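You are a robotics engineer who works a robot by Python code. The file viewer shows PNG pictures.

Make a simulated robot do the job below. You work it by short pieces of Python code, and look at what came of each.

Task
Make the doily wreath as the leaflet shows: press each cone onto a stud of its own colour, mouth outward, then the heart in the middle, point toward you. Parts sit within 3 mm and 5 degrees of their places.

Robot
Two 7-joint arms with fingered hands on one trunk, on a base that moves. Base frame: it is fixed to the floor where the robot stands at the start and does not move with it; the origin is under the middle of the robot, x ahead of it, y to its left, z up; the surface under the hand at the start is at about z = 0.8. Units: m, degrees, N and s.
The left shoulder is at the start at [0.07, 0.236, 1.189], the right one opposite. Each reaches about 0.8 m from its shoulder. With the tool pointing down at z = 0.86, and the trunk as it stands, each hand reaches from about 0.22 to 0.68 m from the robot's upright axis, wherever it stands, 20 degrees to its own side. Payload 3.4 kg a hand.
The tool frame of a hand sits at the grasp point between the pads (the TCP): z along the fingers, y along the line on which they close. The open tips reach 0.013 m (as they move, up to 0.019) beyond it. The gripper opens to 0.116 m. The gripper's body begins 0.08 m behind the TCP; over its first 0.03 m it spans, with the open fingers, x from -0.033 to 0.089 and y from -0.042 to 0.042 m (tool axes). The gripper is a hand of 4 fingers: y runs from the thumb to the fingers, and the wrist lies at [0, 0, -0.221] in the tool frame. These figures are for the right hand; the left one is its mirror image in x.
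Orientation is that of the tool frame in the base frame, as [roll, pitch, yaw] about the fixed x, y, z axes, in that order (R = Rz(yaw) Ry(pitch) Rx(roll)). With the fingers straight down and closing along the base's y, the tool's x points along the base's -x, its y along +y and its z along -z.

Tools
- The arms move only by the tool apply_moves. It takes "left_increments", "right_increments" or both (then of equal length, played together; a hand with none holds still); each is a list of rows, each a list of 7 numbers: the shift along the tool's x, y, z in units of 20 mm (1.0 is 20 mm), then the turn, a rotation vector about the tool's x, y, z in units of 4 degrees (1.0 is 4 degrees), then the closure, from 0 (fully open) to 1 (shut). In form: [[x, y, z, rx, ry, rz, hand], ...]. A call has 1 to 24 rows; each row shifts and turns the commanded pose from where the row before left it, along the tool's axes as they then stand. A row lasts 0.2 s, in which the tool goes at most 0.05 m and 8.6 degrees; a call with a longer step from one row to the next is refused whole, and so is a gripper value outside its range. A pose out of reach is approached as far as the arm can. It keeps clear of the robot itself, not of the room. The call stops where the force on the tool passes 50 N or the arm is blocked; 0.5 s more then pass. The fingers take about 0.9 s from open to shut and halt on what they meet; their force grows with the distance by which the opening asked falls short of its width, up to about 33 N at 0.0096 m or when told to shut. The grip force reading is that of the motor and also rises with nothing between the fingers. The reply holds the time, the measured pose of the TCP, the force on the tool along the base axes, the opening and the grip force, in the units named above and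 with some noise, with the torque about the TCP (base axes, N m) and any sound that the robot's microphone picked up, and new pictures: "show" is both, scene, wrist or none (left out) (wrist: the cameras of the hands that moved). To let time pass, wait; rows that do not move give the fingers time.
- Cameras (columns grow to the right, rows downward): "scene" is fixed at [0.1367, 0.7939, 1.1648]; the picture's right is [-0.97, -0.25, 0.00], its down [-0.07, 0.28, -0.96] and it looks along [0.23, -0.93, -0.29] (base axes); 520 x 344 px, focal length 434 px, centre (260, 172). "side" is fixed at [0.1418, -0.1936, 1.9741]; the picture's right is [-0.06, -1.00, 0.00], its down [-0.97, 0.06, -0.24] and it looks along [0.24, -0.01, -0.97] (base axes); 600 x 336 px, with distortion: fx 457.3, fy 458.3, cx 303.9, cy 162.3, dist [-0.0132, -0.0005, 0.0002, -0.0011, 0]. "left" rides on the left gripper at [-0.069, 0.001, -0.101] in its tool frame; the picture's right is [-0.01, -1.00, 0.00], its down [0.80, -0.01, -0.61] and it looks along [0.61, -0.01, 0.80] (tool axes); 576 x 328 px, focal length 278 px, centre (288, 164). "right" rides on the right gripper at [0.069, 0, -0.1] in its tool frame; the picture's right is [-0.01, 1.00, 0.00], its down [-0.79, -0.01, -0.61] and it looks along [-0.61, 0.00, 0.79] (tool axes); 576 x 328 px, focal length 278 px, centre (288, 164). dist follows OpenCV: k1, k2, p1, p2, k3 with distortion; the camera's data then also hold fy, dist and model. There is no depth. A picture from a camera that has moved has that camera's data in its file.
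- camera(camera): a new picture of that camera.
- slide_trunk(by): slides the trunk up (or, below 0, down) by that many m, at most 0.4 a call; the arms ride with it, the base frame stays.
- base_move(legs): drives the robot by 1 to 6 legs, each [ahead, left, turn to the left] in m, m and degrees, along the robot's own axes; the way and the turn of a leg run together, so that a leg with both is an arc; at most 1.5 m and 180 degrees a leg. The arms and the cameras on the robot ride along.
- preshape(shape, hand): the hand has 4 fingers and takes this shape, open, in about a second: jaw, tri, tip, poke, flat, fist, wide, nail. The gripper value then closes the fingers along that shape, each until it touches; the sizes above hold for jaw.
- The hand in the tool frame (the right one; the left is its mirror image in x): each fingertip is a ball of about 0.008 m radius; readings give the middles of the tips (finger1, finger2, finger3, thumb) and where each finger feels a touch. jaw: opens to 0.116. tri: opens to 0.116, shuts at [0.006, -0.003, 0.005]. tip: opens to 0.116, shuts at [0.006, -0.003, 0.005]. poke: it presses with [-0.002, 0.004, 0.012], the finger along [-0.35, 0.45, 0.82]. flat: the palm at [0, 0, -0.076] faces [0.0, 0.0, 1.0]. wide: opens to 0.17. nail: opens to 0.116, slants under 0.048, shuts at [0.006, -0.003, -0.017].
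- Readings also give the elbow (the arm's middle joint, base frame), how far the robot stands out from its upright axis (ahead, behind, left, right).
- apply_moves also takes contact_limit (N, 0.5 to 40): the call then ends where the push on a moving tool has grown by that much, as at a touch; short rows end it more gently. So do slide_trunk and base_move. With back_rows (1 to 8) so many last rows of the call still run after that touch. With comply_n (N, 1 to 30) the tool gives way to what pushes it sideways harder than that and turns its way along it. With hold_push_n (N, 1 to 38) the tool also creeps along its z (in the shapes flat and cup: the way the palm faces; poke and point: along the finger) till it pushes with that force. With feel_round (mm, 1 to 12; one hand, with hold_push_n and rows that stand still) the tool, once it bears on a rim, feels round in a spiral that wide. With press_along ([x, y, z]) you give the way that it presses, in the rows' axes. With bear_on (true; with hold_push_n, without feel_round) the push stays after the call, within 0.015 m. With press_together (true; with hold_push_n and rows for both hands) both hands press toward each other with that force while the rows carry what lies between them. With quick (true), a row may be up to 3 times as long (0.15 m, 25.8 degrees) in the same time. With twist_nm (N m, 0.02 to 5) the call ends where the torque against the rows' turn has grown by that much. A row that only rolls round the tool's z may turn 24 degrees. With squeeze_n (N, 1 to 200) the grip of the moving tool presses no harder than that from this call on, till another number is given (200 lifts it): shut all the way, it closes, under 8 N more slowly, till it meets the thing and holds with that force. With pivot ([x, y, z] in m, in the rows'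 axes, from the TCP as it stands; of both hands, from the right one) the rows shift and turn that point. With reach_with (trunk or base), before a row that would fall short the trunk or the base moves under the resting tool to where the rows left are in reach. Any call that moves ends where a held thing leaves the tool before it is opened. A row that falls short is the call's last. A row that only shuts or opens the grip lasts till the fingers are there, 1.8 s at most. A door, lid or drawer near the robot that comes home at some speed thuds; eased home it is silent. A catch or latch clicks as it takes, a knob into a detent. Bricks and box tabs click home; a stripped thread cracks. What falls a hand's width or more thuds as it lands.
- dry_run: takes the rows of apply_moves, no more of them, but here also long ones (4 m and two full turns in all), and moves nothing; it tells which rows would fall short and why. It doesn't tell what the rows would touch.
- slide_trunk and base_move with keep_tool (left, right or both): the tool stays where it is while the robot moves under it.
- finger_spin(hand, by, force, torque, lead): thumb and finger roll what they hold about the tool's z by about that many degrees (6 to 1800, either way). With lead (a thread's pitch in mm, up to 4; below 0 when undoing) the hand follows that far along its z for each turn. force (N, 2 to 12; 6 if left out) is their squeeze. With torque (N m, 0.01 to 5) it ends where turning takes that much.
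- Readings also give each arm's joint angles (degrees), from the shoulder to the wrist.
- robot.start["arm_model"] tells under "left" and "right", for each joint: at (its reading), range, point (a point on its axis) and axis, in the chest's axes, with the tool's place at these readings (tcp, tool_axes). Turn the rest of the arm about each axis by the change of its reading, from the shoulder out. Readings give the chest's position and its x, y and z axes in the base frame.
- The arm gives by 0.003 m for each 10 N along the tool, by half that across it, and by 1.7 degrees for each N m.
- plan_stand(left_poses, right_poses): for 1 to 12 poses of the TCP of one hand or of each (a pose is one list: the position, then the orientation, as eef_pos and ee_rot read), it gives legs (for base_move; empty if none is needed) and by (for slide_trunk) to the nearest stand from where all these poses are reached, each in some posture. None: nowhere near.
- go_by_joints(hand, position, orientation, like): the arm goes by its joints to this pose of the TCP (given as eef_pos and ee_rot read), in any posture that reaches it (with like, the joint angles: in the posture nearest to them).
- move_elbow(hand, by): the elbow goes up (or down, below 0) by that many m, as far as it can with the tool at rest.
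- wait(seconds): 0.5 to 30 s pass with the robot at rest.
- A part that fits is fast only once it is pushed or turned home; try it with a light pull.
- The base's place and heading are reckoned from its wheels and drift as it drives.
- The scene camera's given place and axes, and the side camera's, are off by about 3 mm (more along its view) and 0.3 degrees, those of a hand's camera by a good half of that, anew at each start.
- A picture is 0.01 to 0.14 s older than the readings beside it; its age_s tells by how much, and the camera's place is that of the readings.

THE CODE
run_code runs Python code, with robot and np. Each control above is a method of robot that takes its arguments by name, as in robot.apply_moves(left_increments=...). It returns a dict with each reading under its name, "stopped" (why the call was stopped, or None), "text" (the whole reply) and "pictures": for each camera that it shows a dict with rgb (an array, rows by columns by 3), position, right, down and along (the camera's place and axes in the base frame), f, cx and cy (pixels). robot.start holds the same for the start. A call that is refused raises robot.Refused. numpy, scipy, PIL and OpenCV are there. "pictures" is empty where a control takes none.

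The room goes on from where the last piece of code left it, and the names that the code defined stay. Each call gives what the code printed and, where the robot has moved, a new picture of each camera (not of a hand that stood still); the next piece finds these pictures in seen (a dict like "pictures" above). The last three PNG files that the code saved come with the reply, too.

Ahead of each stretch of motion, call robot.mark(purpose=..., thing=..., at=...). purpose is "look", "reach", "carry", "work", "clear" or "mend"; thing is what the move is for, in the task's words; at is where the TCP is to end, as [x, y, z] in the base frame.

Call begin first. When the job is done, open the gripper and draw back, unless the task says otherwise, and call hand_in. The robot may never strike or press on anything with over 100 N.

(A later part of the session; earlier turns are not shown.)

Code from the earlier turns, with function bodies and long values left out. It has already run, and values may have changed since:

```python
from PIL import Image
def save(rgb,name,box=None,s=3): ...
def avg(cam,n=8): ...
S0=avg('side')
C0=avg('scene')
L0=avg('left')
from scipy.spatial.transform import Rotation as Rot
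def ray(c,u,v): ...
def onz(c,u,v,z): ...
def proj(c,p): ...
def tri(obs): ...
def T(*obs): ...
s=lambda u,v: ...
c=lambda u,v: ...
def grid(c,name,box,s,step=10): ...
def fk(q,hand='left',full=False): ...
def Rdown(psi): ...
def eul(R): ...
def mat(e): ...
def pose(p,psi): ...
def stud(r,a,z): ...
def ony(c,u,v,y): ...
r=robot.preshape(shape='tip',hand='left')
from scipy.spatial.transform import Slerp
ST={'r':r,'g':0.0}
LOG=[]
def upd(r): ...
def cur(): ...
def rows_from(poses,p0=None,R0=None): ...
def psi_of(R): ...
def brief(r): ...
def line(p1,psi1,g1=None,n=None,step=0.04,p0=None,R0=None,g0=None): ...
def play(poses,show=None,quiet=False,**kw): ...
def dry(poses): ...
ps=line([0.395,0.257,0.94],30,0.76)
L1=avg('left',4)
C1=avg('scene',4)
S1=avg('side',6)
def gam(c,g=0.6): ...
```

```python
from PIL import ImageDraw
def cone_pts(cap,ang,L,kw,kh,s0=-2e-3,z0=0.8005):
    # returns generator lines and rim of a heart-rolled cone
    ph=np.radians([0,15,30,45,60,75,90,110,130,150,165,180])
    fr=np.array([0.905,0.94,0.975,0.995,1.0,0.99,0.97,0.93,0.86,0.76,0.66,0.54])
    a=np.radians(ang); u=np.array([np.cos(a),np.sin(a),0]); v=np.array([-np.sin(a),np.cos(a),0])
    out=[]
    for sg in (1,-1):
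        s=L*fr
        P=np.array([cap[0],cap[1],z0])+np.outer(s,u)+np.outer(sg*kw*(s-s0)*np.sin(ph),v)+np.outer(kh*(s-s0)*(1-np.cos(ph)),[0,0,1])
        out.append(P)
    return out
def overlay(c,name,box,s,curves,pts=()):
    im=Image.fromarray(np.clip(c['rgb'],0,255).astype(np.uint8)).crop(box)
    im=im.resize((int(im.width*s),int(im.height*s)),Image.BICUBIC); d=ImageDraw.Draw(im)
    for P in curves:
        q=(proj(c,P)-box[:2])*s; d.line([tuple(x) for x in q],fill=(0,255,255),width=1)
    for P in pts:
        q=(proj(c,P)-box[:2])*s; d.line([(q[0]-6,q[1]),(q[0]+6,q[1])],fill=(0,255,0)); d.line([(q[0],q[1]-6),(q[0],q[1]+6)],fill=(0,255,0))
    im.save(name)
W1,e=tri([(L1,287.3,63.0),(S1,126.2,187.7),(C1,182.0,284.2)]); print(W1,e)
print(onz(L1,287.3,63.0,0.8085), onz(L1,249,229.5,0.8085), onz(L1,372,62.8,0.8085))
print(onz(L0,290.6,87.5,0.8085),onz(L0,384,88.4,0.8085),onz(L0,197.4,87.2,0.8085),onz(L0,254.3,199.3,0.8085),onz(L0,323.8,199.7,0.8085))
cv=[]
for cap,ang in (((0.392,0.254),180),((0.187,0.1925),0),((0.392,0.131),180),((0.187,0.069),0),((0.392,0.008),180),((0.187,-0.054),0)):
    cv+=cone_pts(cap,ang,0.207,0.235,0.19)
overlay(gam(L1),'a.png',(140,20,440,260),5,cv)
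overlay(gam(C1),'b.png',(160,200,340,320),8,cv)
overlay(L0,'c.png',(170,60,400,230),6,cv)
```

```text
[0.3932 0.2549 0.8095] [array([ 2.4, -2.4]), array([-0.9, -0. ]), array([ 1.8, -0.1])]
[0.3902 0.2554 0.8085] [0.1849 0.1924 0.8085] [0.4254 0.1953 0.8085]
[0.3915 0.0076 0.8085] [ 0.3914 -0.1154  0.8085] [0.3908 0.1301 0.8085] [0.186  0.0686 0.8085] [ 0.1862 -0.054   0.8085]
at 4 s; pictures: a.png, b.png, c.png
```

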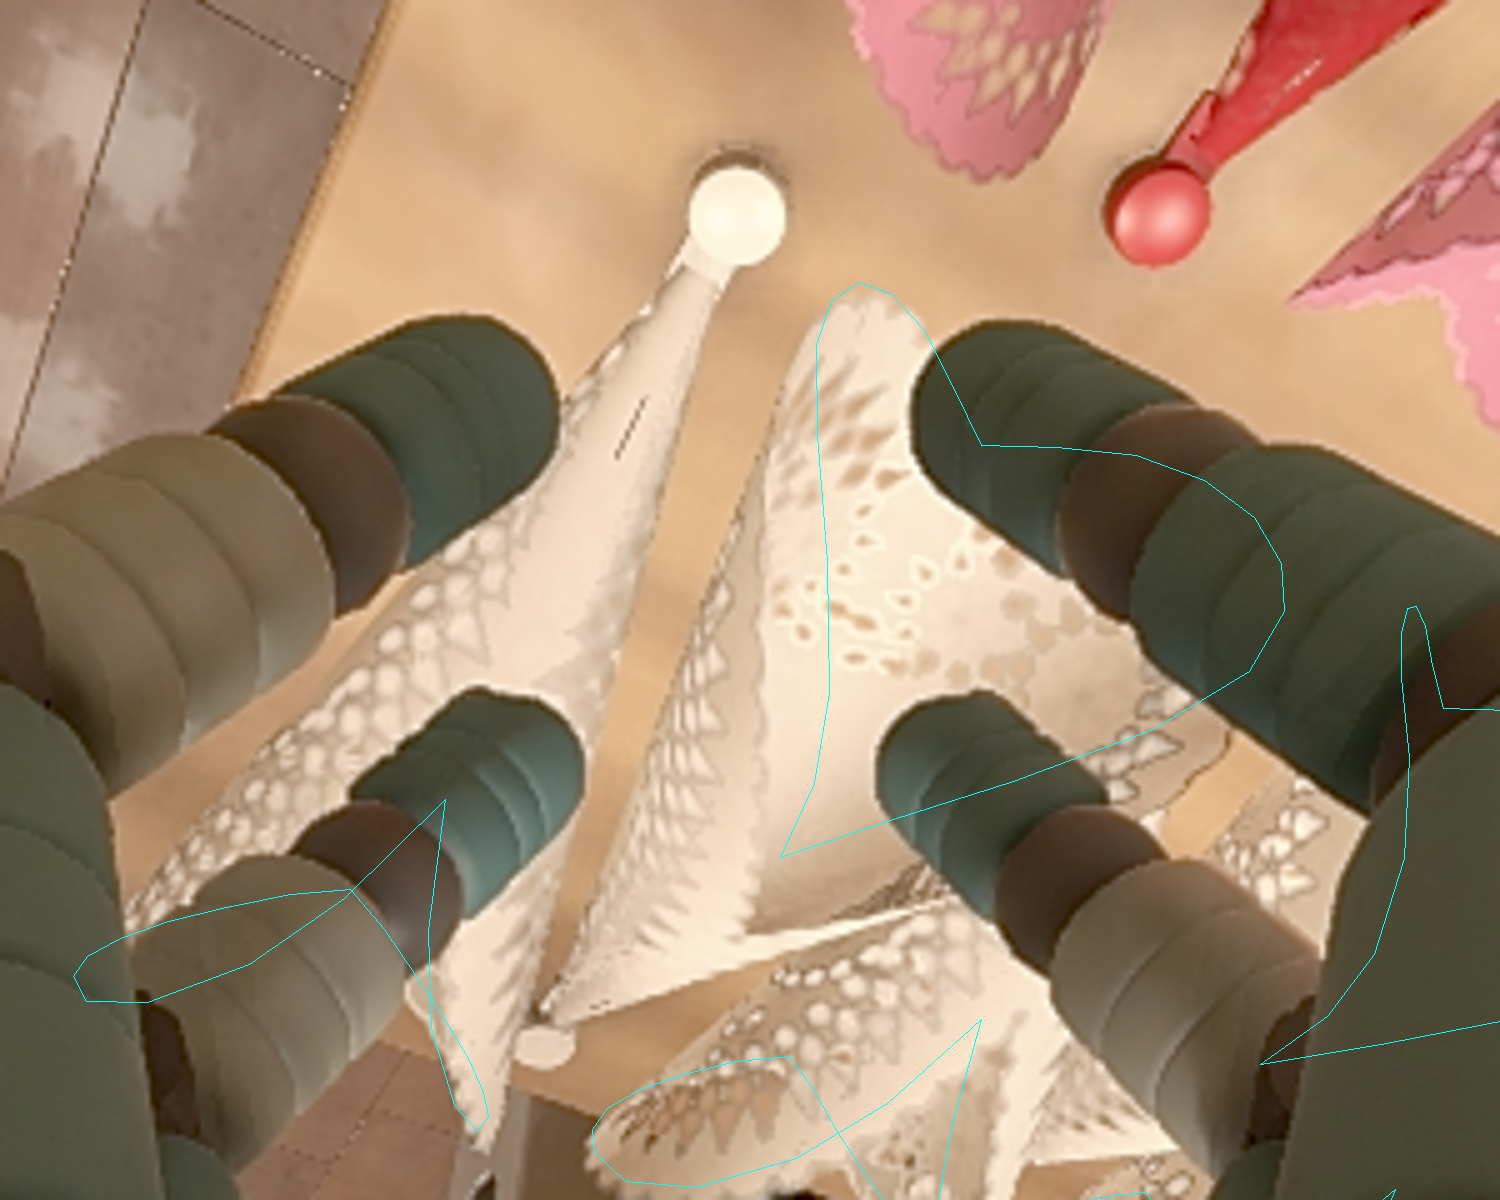

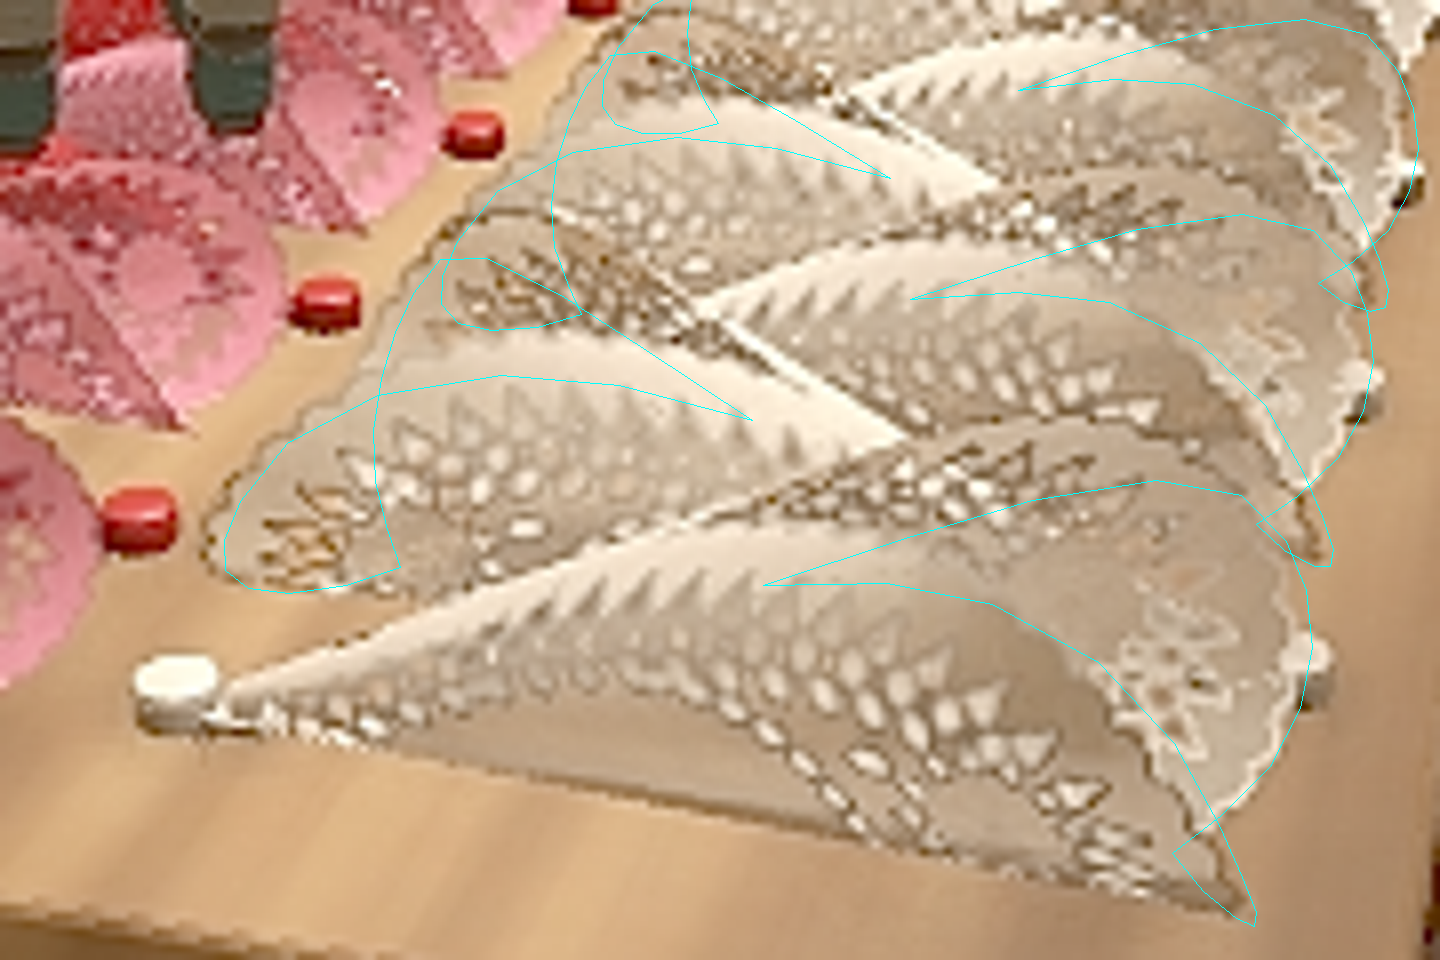

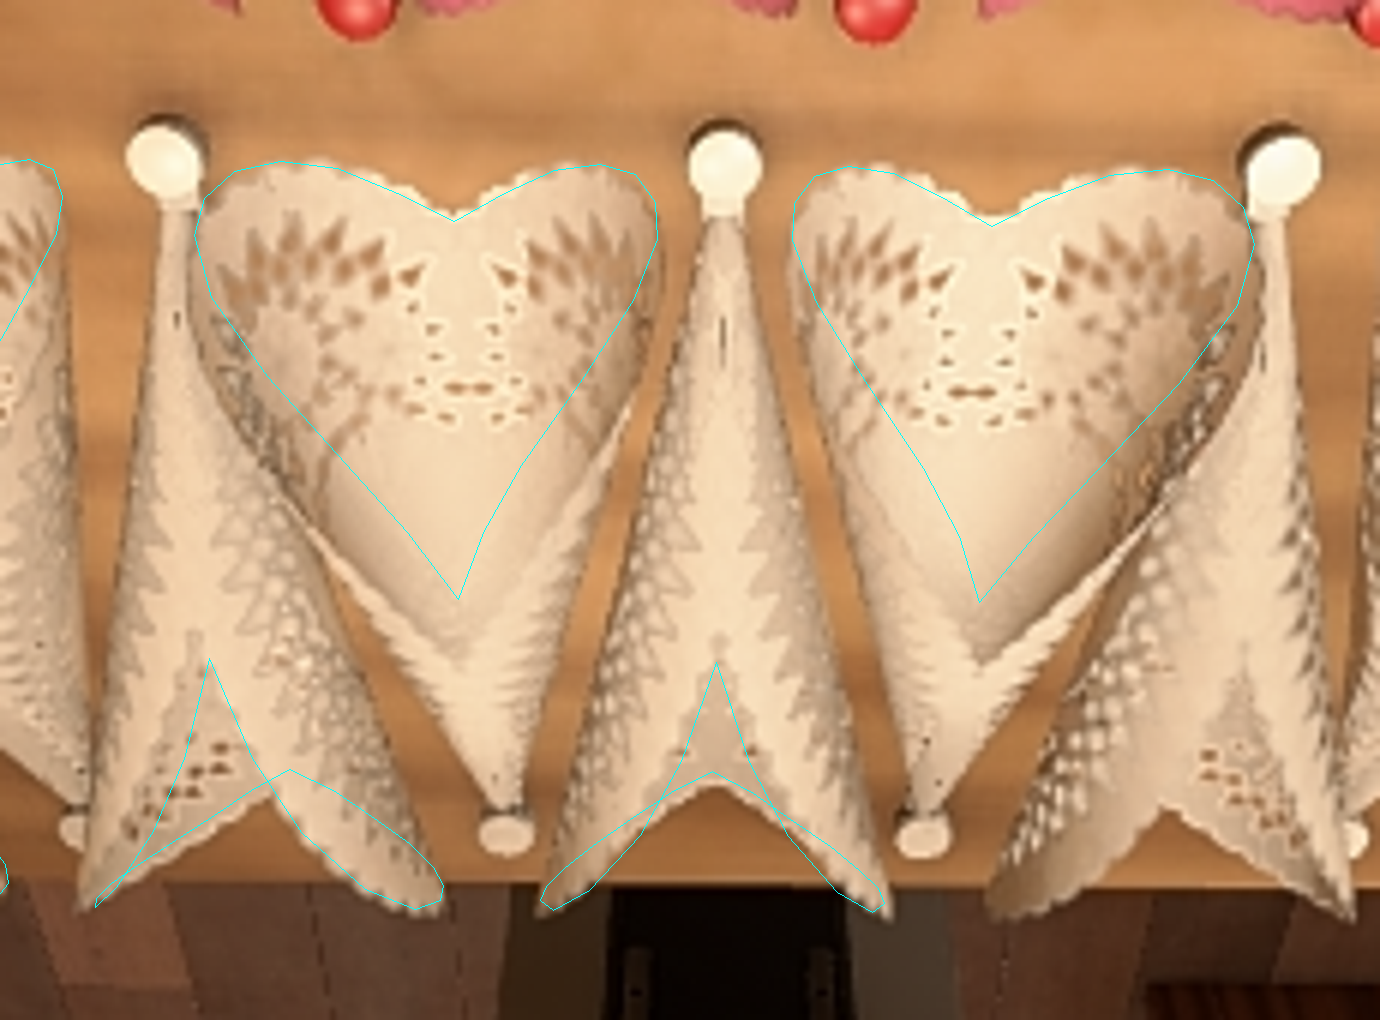

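```python
def cam_in_tool(c,r):
    p=np.array(r['left_eef_pos']); R=mat(r['left_ee_rot'])
    return dict(position=R.T@(np.array(c['position'])-p),right=R.T@c['right'],down=R.T@c['down'],along=R.T@c['along'],f=c['f'],cx=c['cx'],cy=c['cy'])
rr=robot.camera(camera='left'); print(rr.keys()); print(rr['text'])
CT0=cam_in_tool(L0,robot.start); CT1=cam_in_tool(L1,ST['r'])
for k in ('position','right','down','along'): print(k,CT0[k],CT1[k])
for i in range(3):
    c=robot.camera(camera='left')['pictures']['left']; print(c['position'],c['along'],c['right'])
def ball_outline(c,p,rad):
    d=p-c['position']; D=np.linalg.norm(d); d=d/D
    a=np.cross(d,[0,1,0.1]); a/=np.linalg.norm(a); b=np.cross(d,a)
    t=np.linspace(0,2*np.pi,60); rr=rad*np.sqrt(1-(rad/D)**2); cc=p-d*rad*rad/D
    return cc+rr*(np.outer(np.cos(t),a)+np.outer(np.sin(t),b))
c=dict(CT1); c['rgb']=gam(L1,0.5)['rgb']
h=0.0277/2+0.008
overlay(c,'a.png',(190,70,380,210),8,[ball_outline(c,np.array([sx*0.019,sy*h,0.005]),0.008) for sx in(1,-1) for sy in (1,-1)])
c=dict(CT0); c['rgb']=gam(L0,0.5)['rgb']
overlay(c,'b.png',(60,70,520,210),4,[ball_outline(c,np.array([sx*0.019,sy*0.066,0.005]),0.008) for sx in(1,-1) for sy in (1,-1)])
```

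```text
dict_keys(['stopped', 'text', 'taken', 'pictures'])
taken
position [-0.0684  0.0009 -0.0997] [-0.0685  0.0003 -0.0994]
right [-0.009  -1.     -0.0013] [-0.009  -0.9999 -0.0005]
down [ 0.7952 -0.0063 -0.6064] [ 0.7938 -0.0069 -0.6081]
along [ 0.6064 -0.0066  0.795 ] [ 0.6082 -0.0058  0.7938]
[0.4523 0.2926 1.0407] [-0.5204 -0.3095 -0.7959] [ 0.5047 -0.8632  0.0058]
[0.4523 0.2926 1.0407] [-0.5204 -0.3095 -0.7959] [ 0.5047 -0.8632  0.0058]
[0.4523 0.2926 1.0407] [-0.5204 -0.3095 -0.7959] [ 0.5047 -0.8632  0.0058]
at 4 s; pictures: a.png, b.png
```

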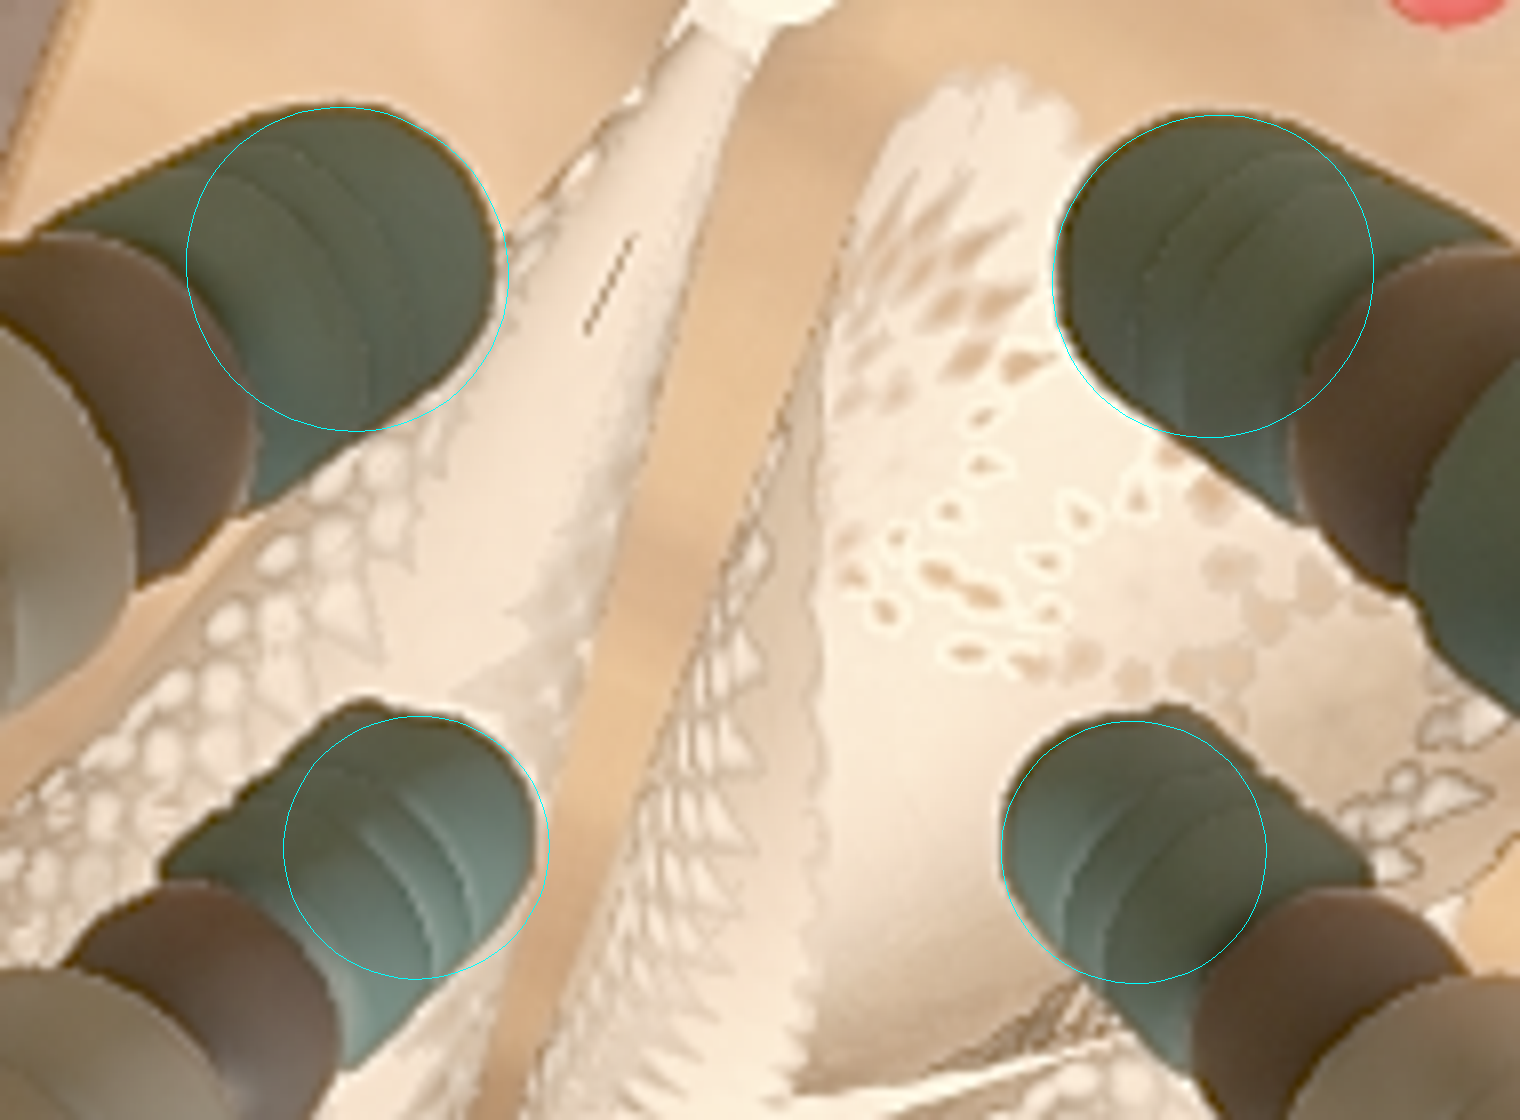

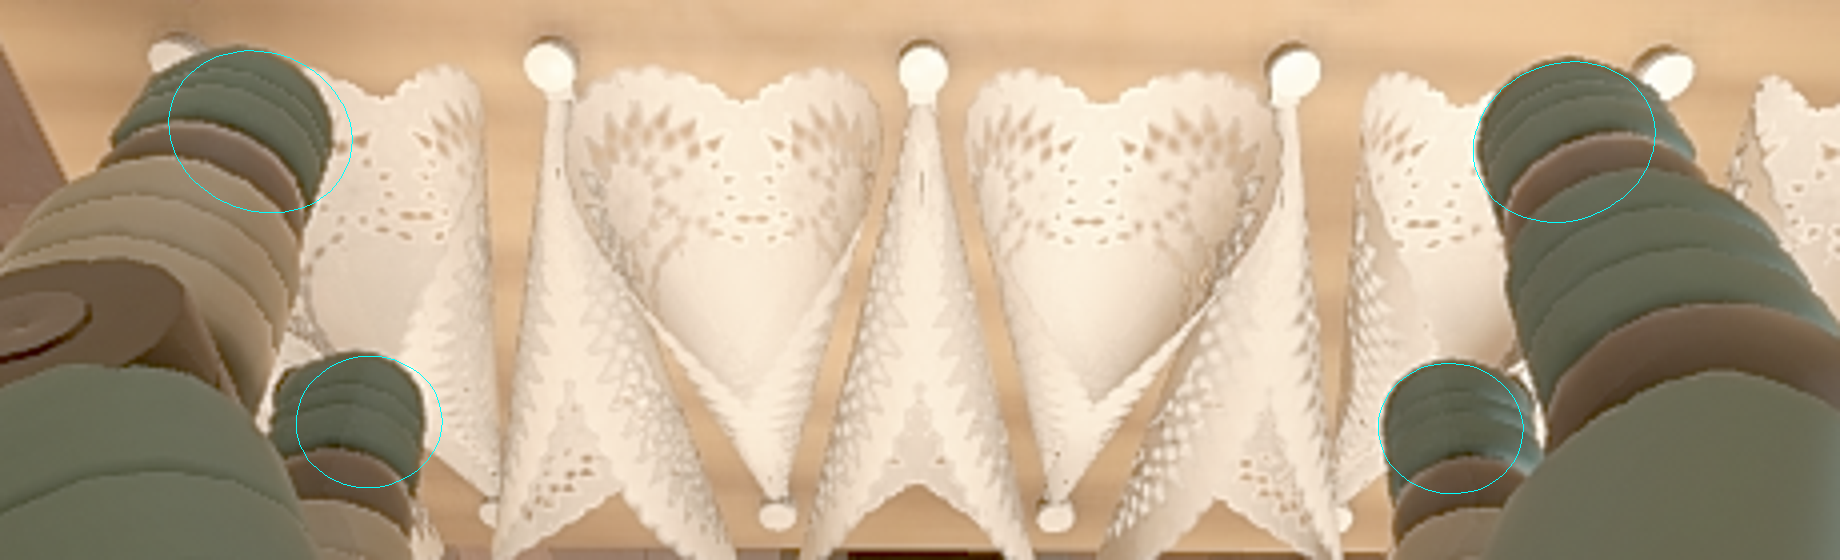

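```python
def chain(wps,step=0.04):
    out=[]; p0,R0=cur(); g0=ST['g']
    for w in wps:
        p,psi,g=w[:3]; n=w[3] if len(w)>3 else None
        seg=line(p,psi,g,n=n,step=step,p0=p0,R0=R0,g0=g0); out+=seg
        p0,R0,g0=seg[-1]
    return out
robot.mark(purpose='reach',thing='white cone',at=[0.372,0.2545,0.814])
ps=chain([([0.372,0.285,0.885],0,0.76,5),([0.372,0.285,0.839],0,0.76,4),([0.372,0.262,0.838],0,0.76,4)])
r=play(ps,contact_limit=None) if False else play(ps)
```

```text
t 7.5 stop None pos [0.3712 0.2628 0.8393] rot [179.9, -0.1, -179.7] psi 0.3 F [-0.3, 0.6, 0.3] T [-0.01, -0.02, 0.02] gap 0.0277 grip 0.0
  tips [[-0.0185, 0.0221, 0.0042], [0.0192, 0.0226, 0.0042], [0.0187, -0.0225, 0.0052], [-0.0189, -0.0219, 0.0047]] q [69.9, 70.7, -93.4, 122.8, -108.2, 75.1, -35.0] chest [0.0019, -0.0006, 1.1892]
  >> left joints allow a turn about the tool's z of: [130.0, -210.0]
at 7 s; pictures: scene, left, side
```

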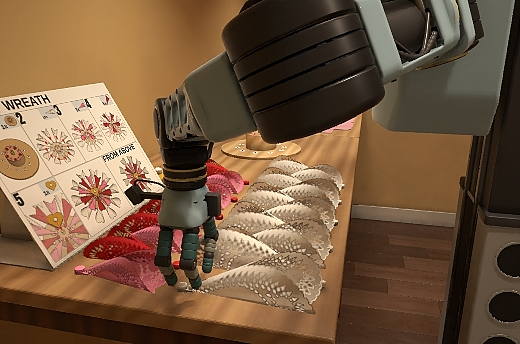

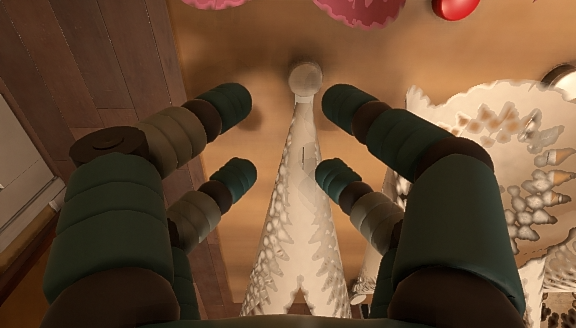

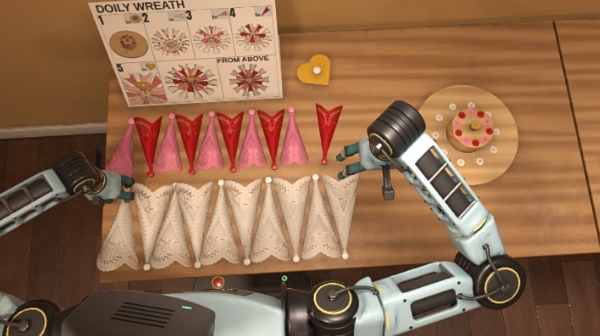

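```python
L2=avg('left',3); C2=avg('scene',4); S2=avg('side',6)
grid(gam(L2),'a.png',(140,20,576,328),3.5)
grid(gam(C2),'b.png',(130,190,340,320),7)
a=np.concatenate([S1['rgb'][160:280,90:250],S2['rgb'][160:280,90:250]],1)
save(a,'c.png',s=5)
```

```text
at 7 s; pictures: a.png, b.png, c.png
```

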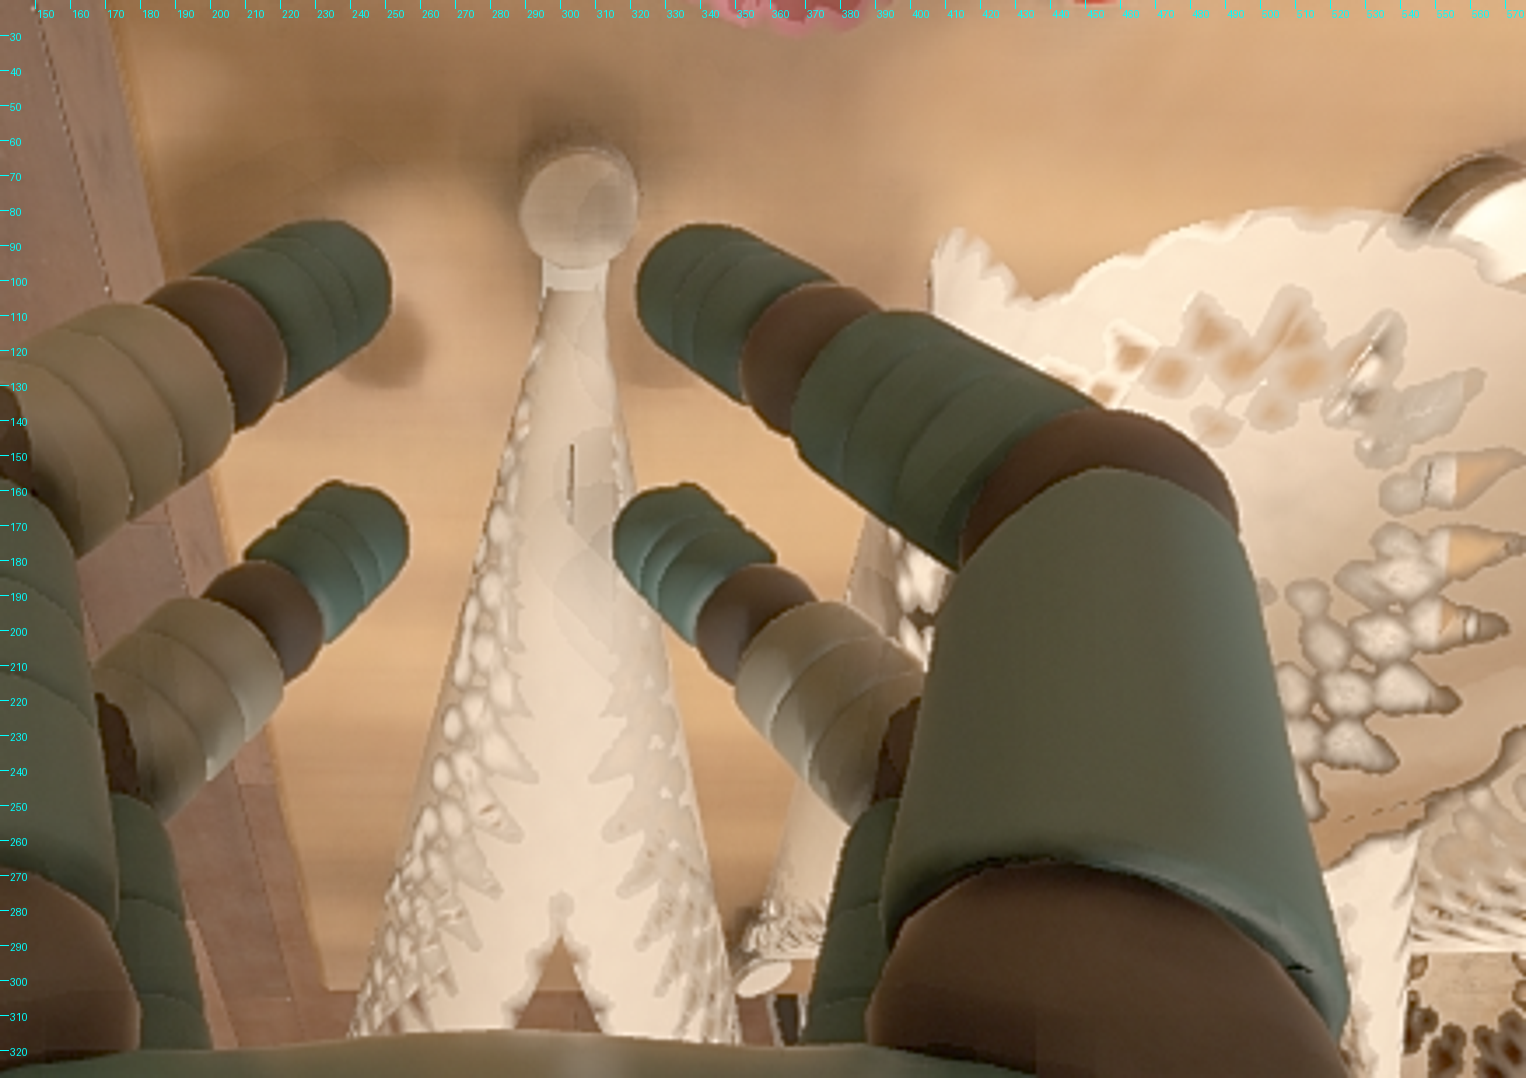

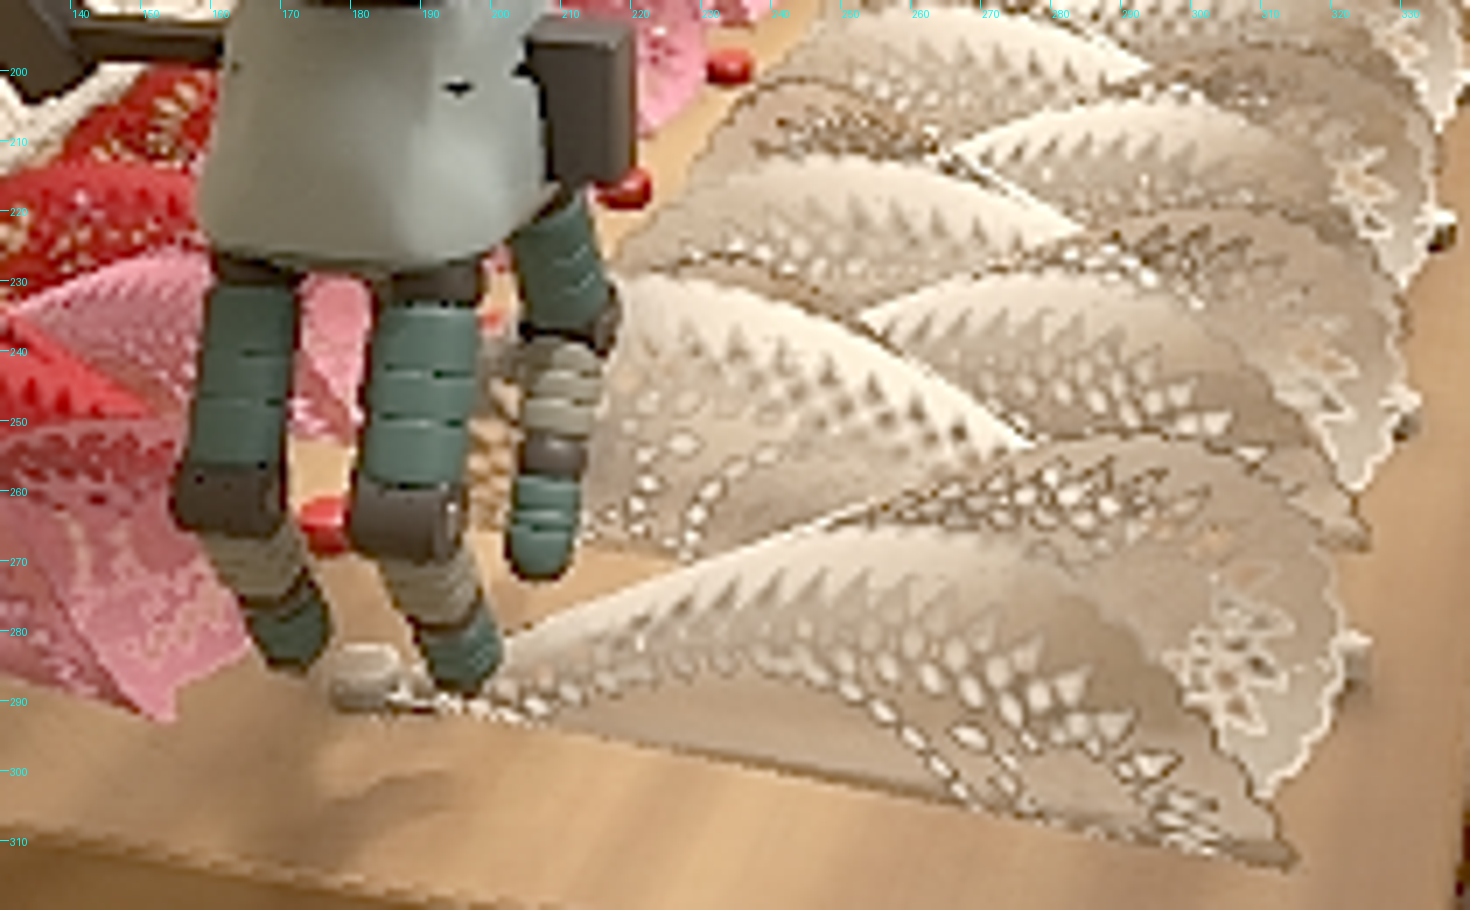

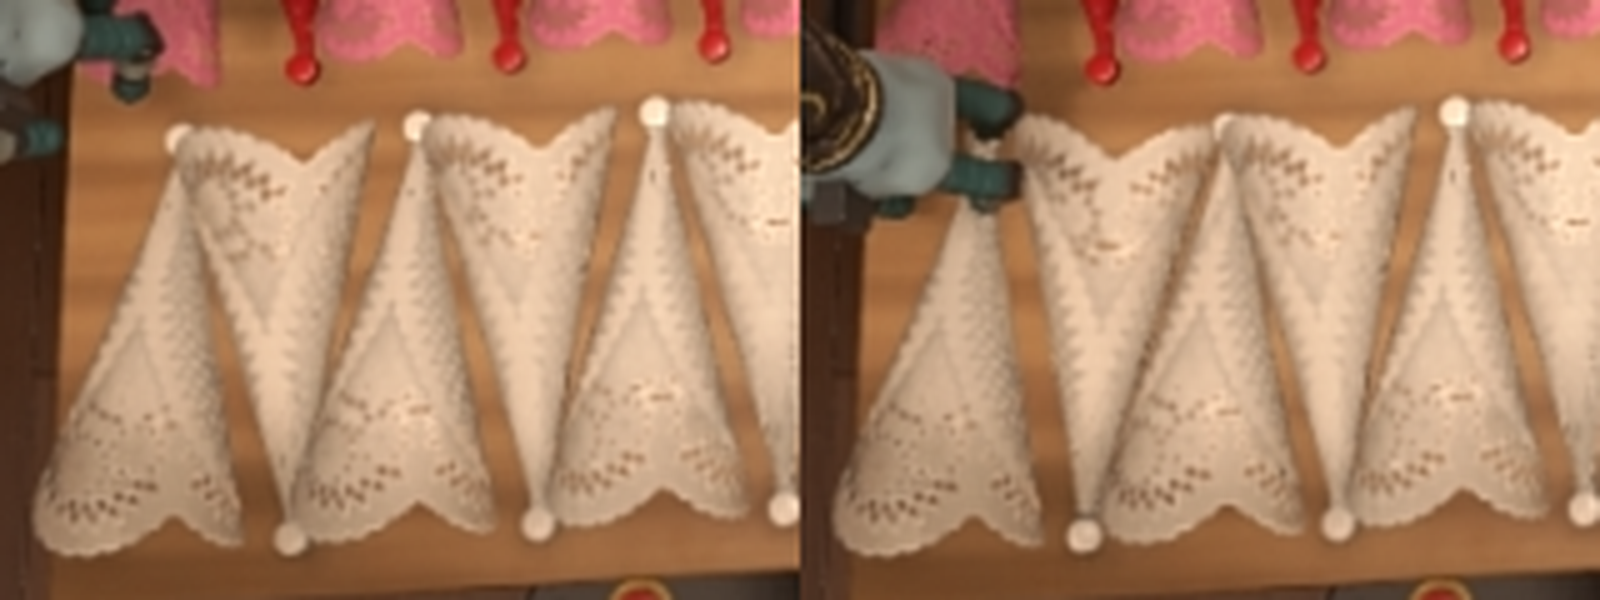

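```python
def G(gap): return float(np.clip(1-gap/0.116,0,1))
ps=chain([([0.372,0.3015,0.838],0,0.0,5)])
play(ps,show=None)
p,R=cur()
ps=[(np.array([0.372,0.3015-0.002*min(1,i/3),0.838-0.004*i]),Rdown(0),0.0) for i in range(1,6)]+[(np.array([0.372,0.2995,0.818-0.0015*i]),Rdown(0),0.0) for i in range(1,7)]
r=play(ps,contact_limit=2.5)
```

```text
t 8.9 stop None pos [0.3719 0.3016 0.8368] rot [180.0, -0.3, 179.8] psi -0.2 F [0.8, -1.3, 0.6] T [0.0, 0.0, -0.01] gap 0.1154 grip 0.1
  tips [[-0.018, 0.0654, 0.005], [0.0195, 0.065, 0.0051], [0.0194, -0.0646, 0.0048], [-0.0192, -0.0663, 0.0044]] q [69.3, 76.3, -92.9, 121.0, -106.5, 73.1, -42.9] chest [0.0018, -0.0004, 1.1892]
  >> left joints allow a turn about the tool's z of: [130.0, -210.0]
t 11.9 stop stopped in row 11 (left hand): the force on the tool changed by as much as was asked; the commanded pose now lies on the row's line, as far along as the tool got pos [0.3714 0.2983 0.8112] rot [-179.8, 0.1, -179.7] psi 0.3 F [0.6, 1.3, 0.9] T [-0.1, 0.03, 0.04] gap 0.1154 grip 0.1
  tips [[-0.0194, 0.0654, 0.0044], [0.0189, 0.0659, 0.0052], [0.0193, -0.0664, 0.005], [-0.0192, -0.0663, 0.0044]] q [66.4, 74.3, -94.3, 118.9, -109.7, 69.6, -41.3] chest [0.0017, -0.0005, 1.1892]
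  >> left_touch: [-, -, [0.0192, -0.0656, 0.0118], [-0.0189, -0.0658, 0.0115]]
  >> left joints allow a turn about the tool's z of: [130.0, -210.0]
  >> stopped in row 11 (left hand): the force on the tool changed by as much as was asked; the commanded pose now lies on the row's line, as far along as the tool got
at 12 s; pictures: scene, left, side
```

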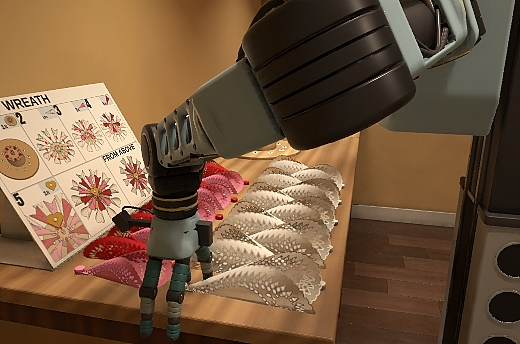

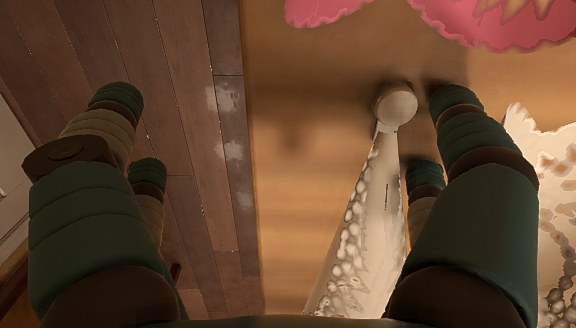

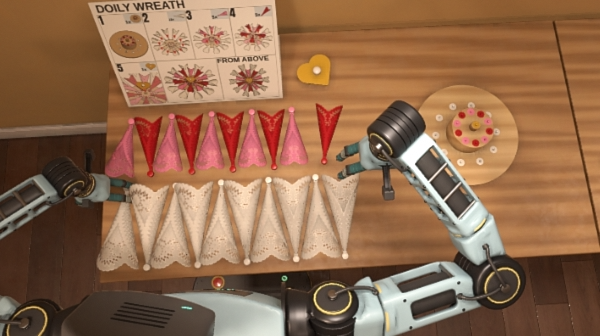

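```python
L3=LOG[-1]['pictures'].get('left') or robot.camera(camera='left')['pictures']['left']
grid(gam(L3),'a.png',(240,20,576,328),3.5)
print(onz(L3,397,107,0.808))
ps=chain([([0.372,0.2985,0.8132],0,0.0,1),([0.372,0.288,0.8132],6,G(0.032),7)])
r=play(ps)
L4=robot.camera(camera='left')['pictures']['left']
grid(gam(L4),'b.png',(140,20,576,328),3.5)
C4=avg('scene',3); grid(gam(C4),'c.png',(130,190,340,330),7)
```

```text
[0.3928 0.256  0.808 ]
t 14.0 stop None pos [0.3735 0.29   0.8127] rot [179.9, -0.1, -174.2] psi 5.8 F [0.6, 0.7, 2.2] T [-0.05, -0.06, 0.0] gap 0.0266 grip 0.0
  tips [[-0.0188, 0.0174, 0.0033], [0.0187, 0.0179, 0.0026], [0.0191, -0.0182, 0.0038], [-0.0196, -0.0215, 0.0043]] q [66.3, 72.7, -93.6, 119.0, -109.7, 70.9, -34.4] chest [0.0019, -0.0005, 1.1892]
  >> left_touch: [-, -, -, [-0.0191, -0.0224, 0.0131]]
  >> left joints allow a turn about the tool's z of: [140.0, -200.0]
at 14 s; pictures: scene, left, side, a.png, b.png, c.png
```

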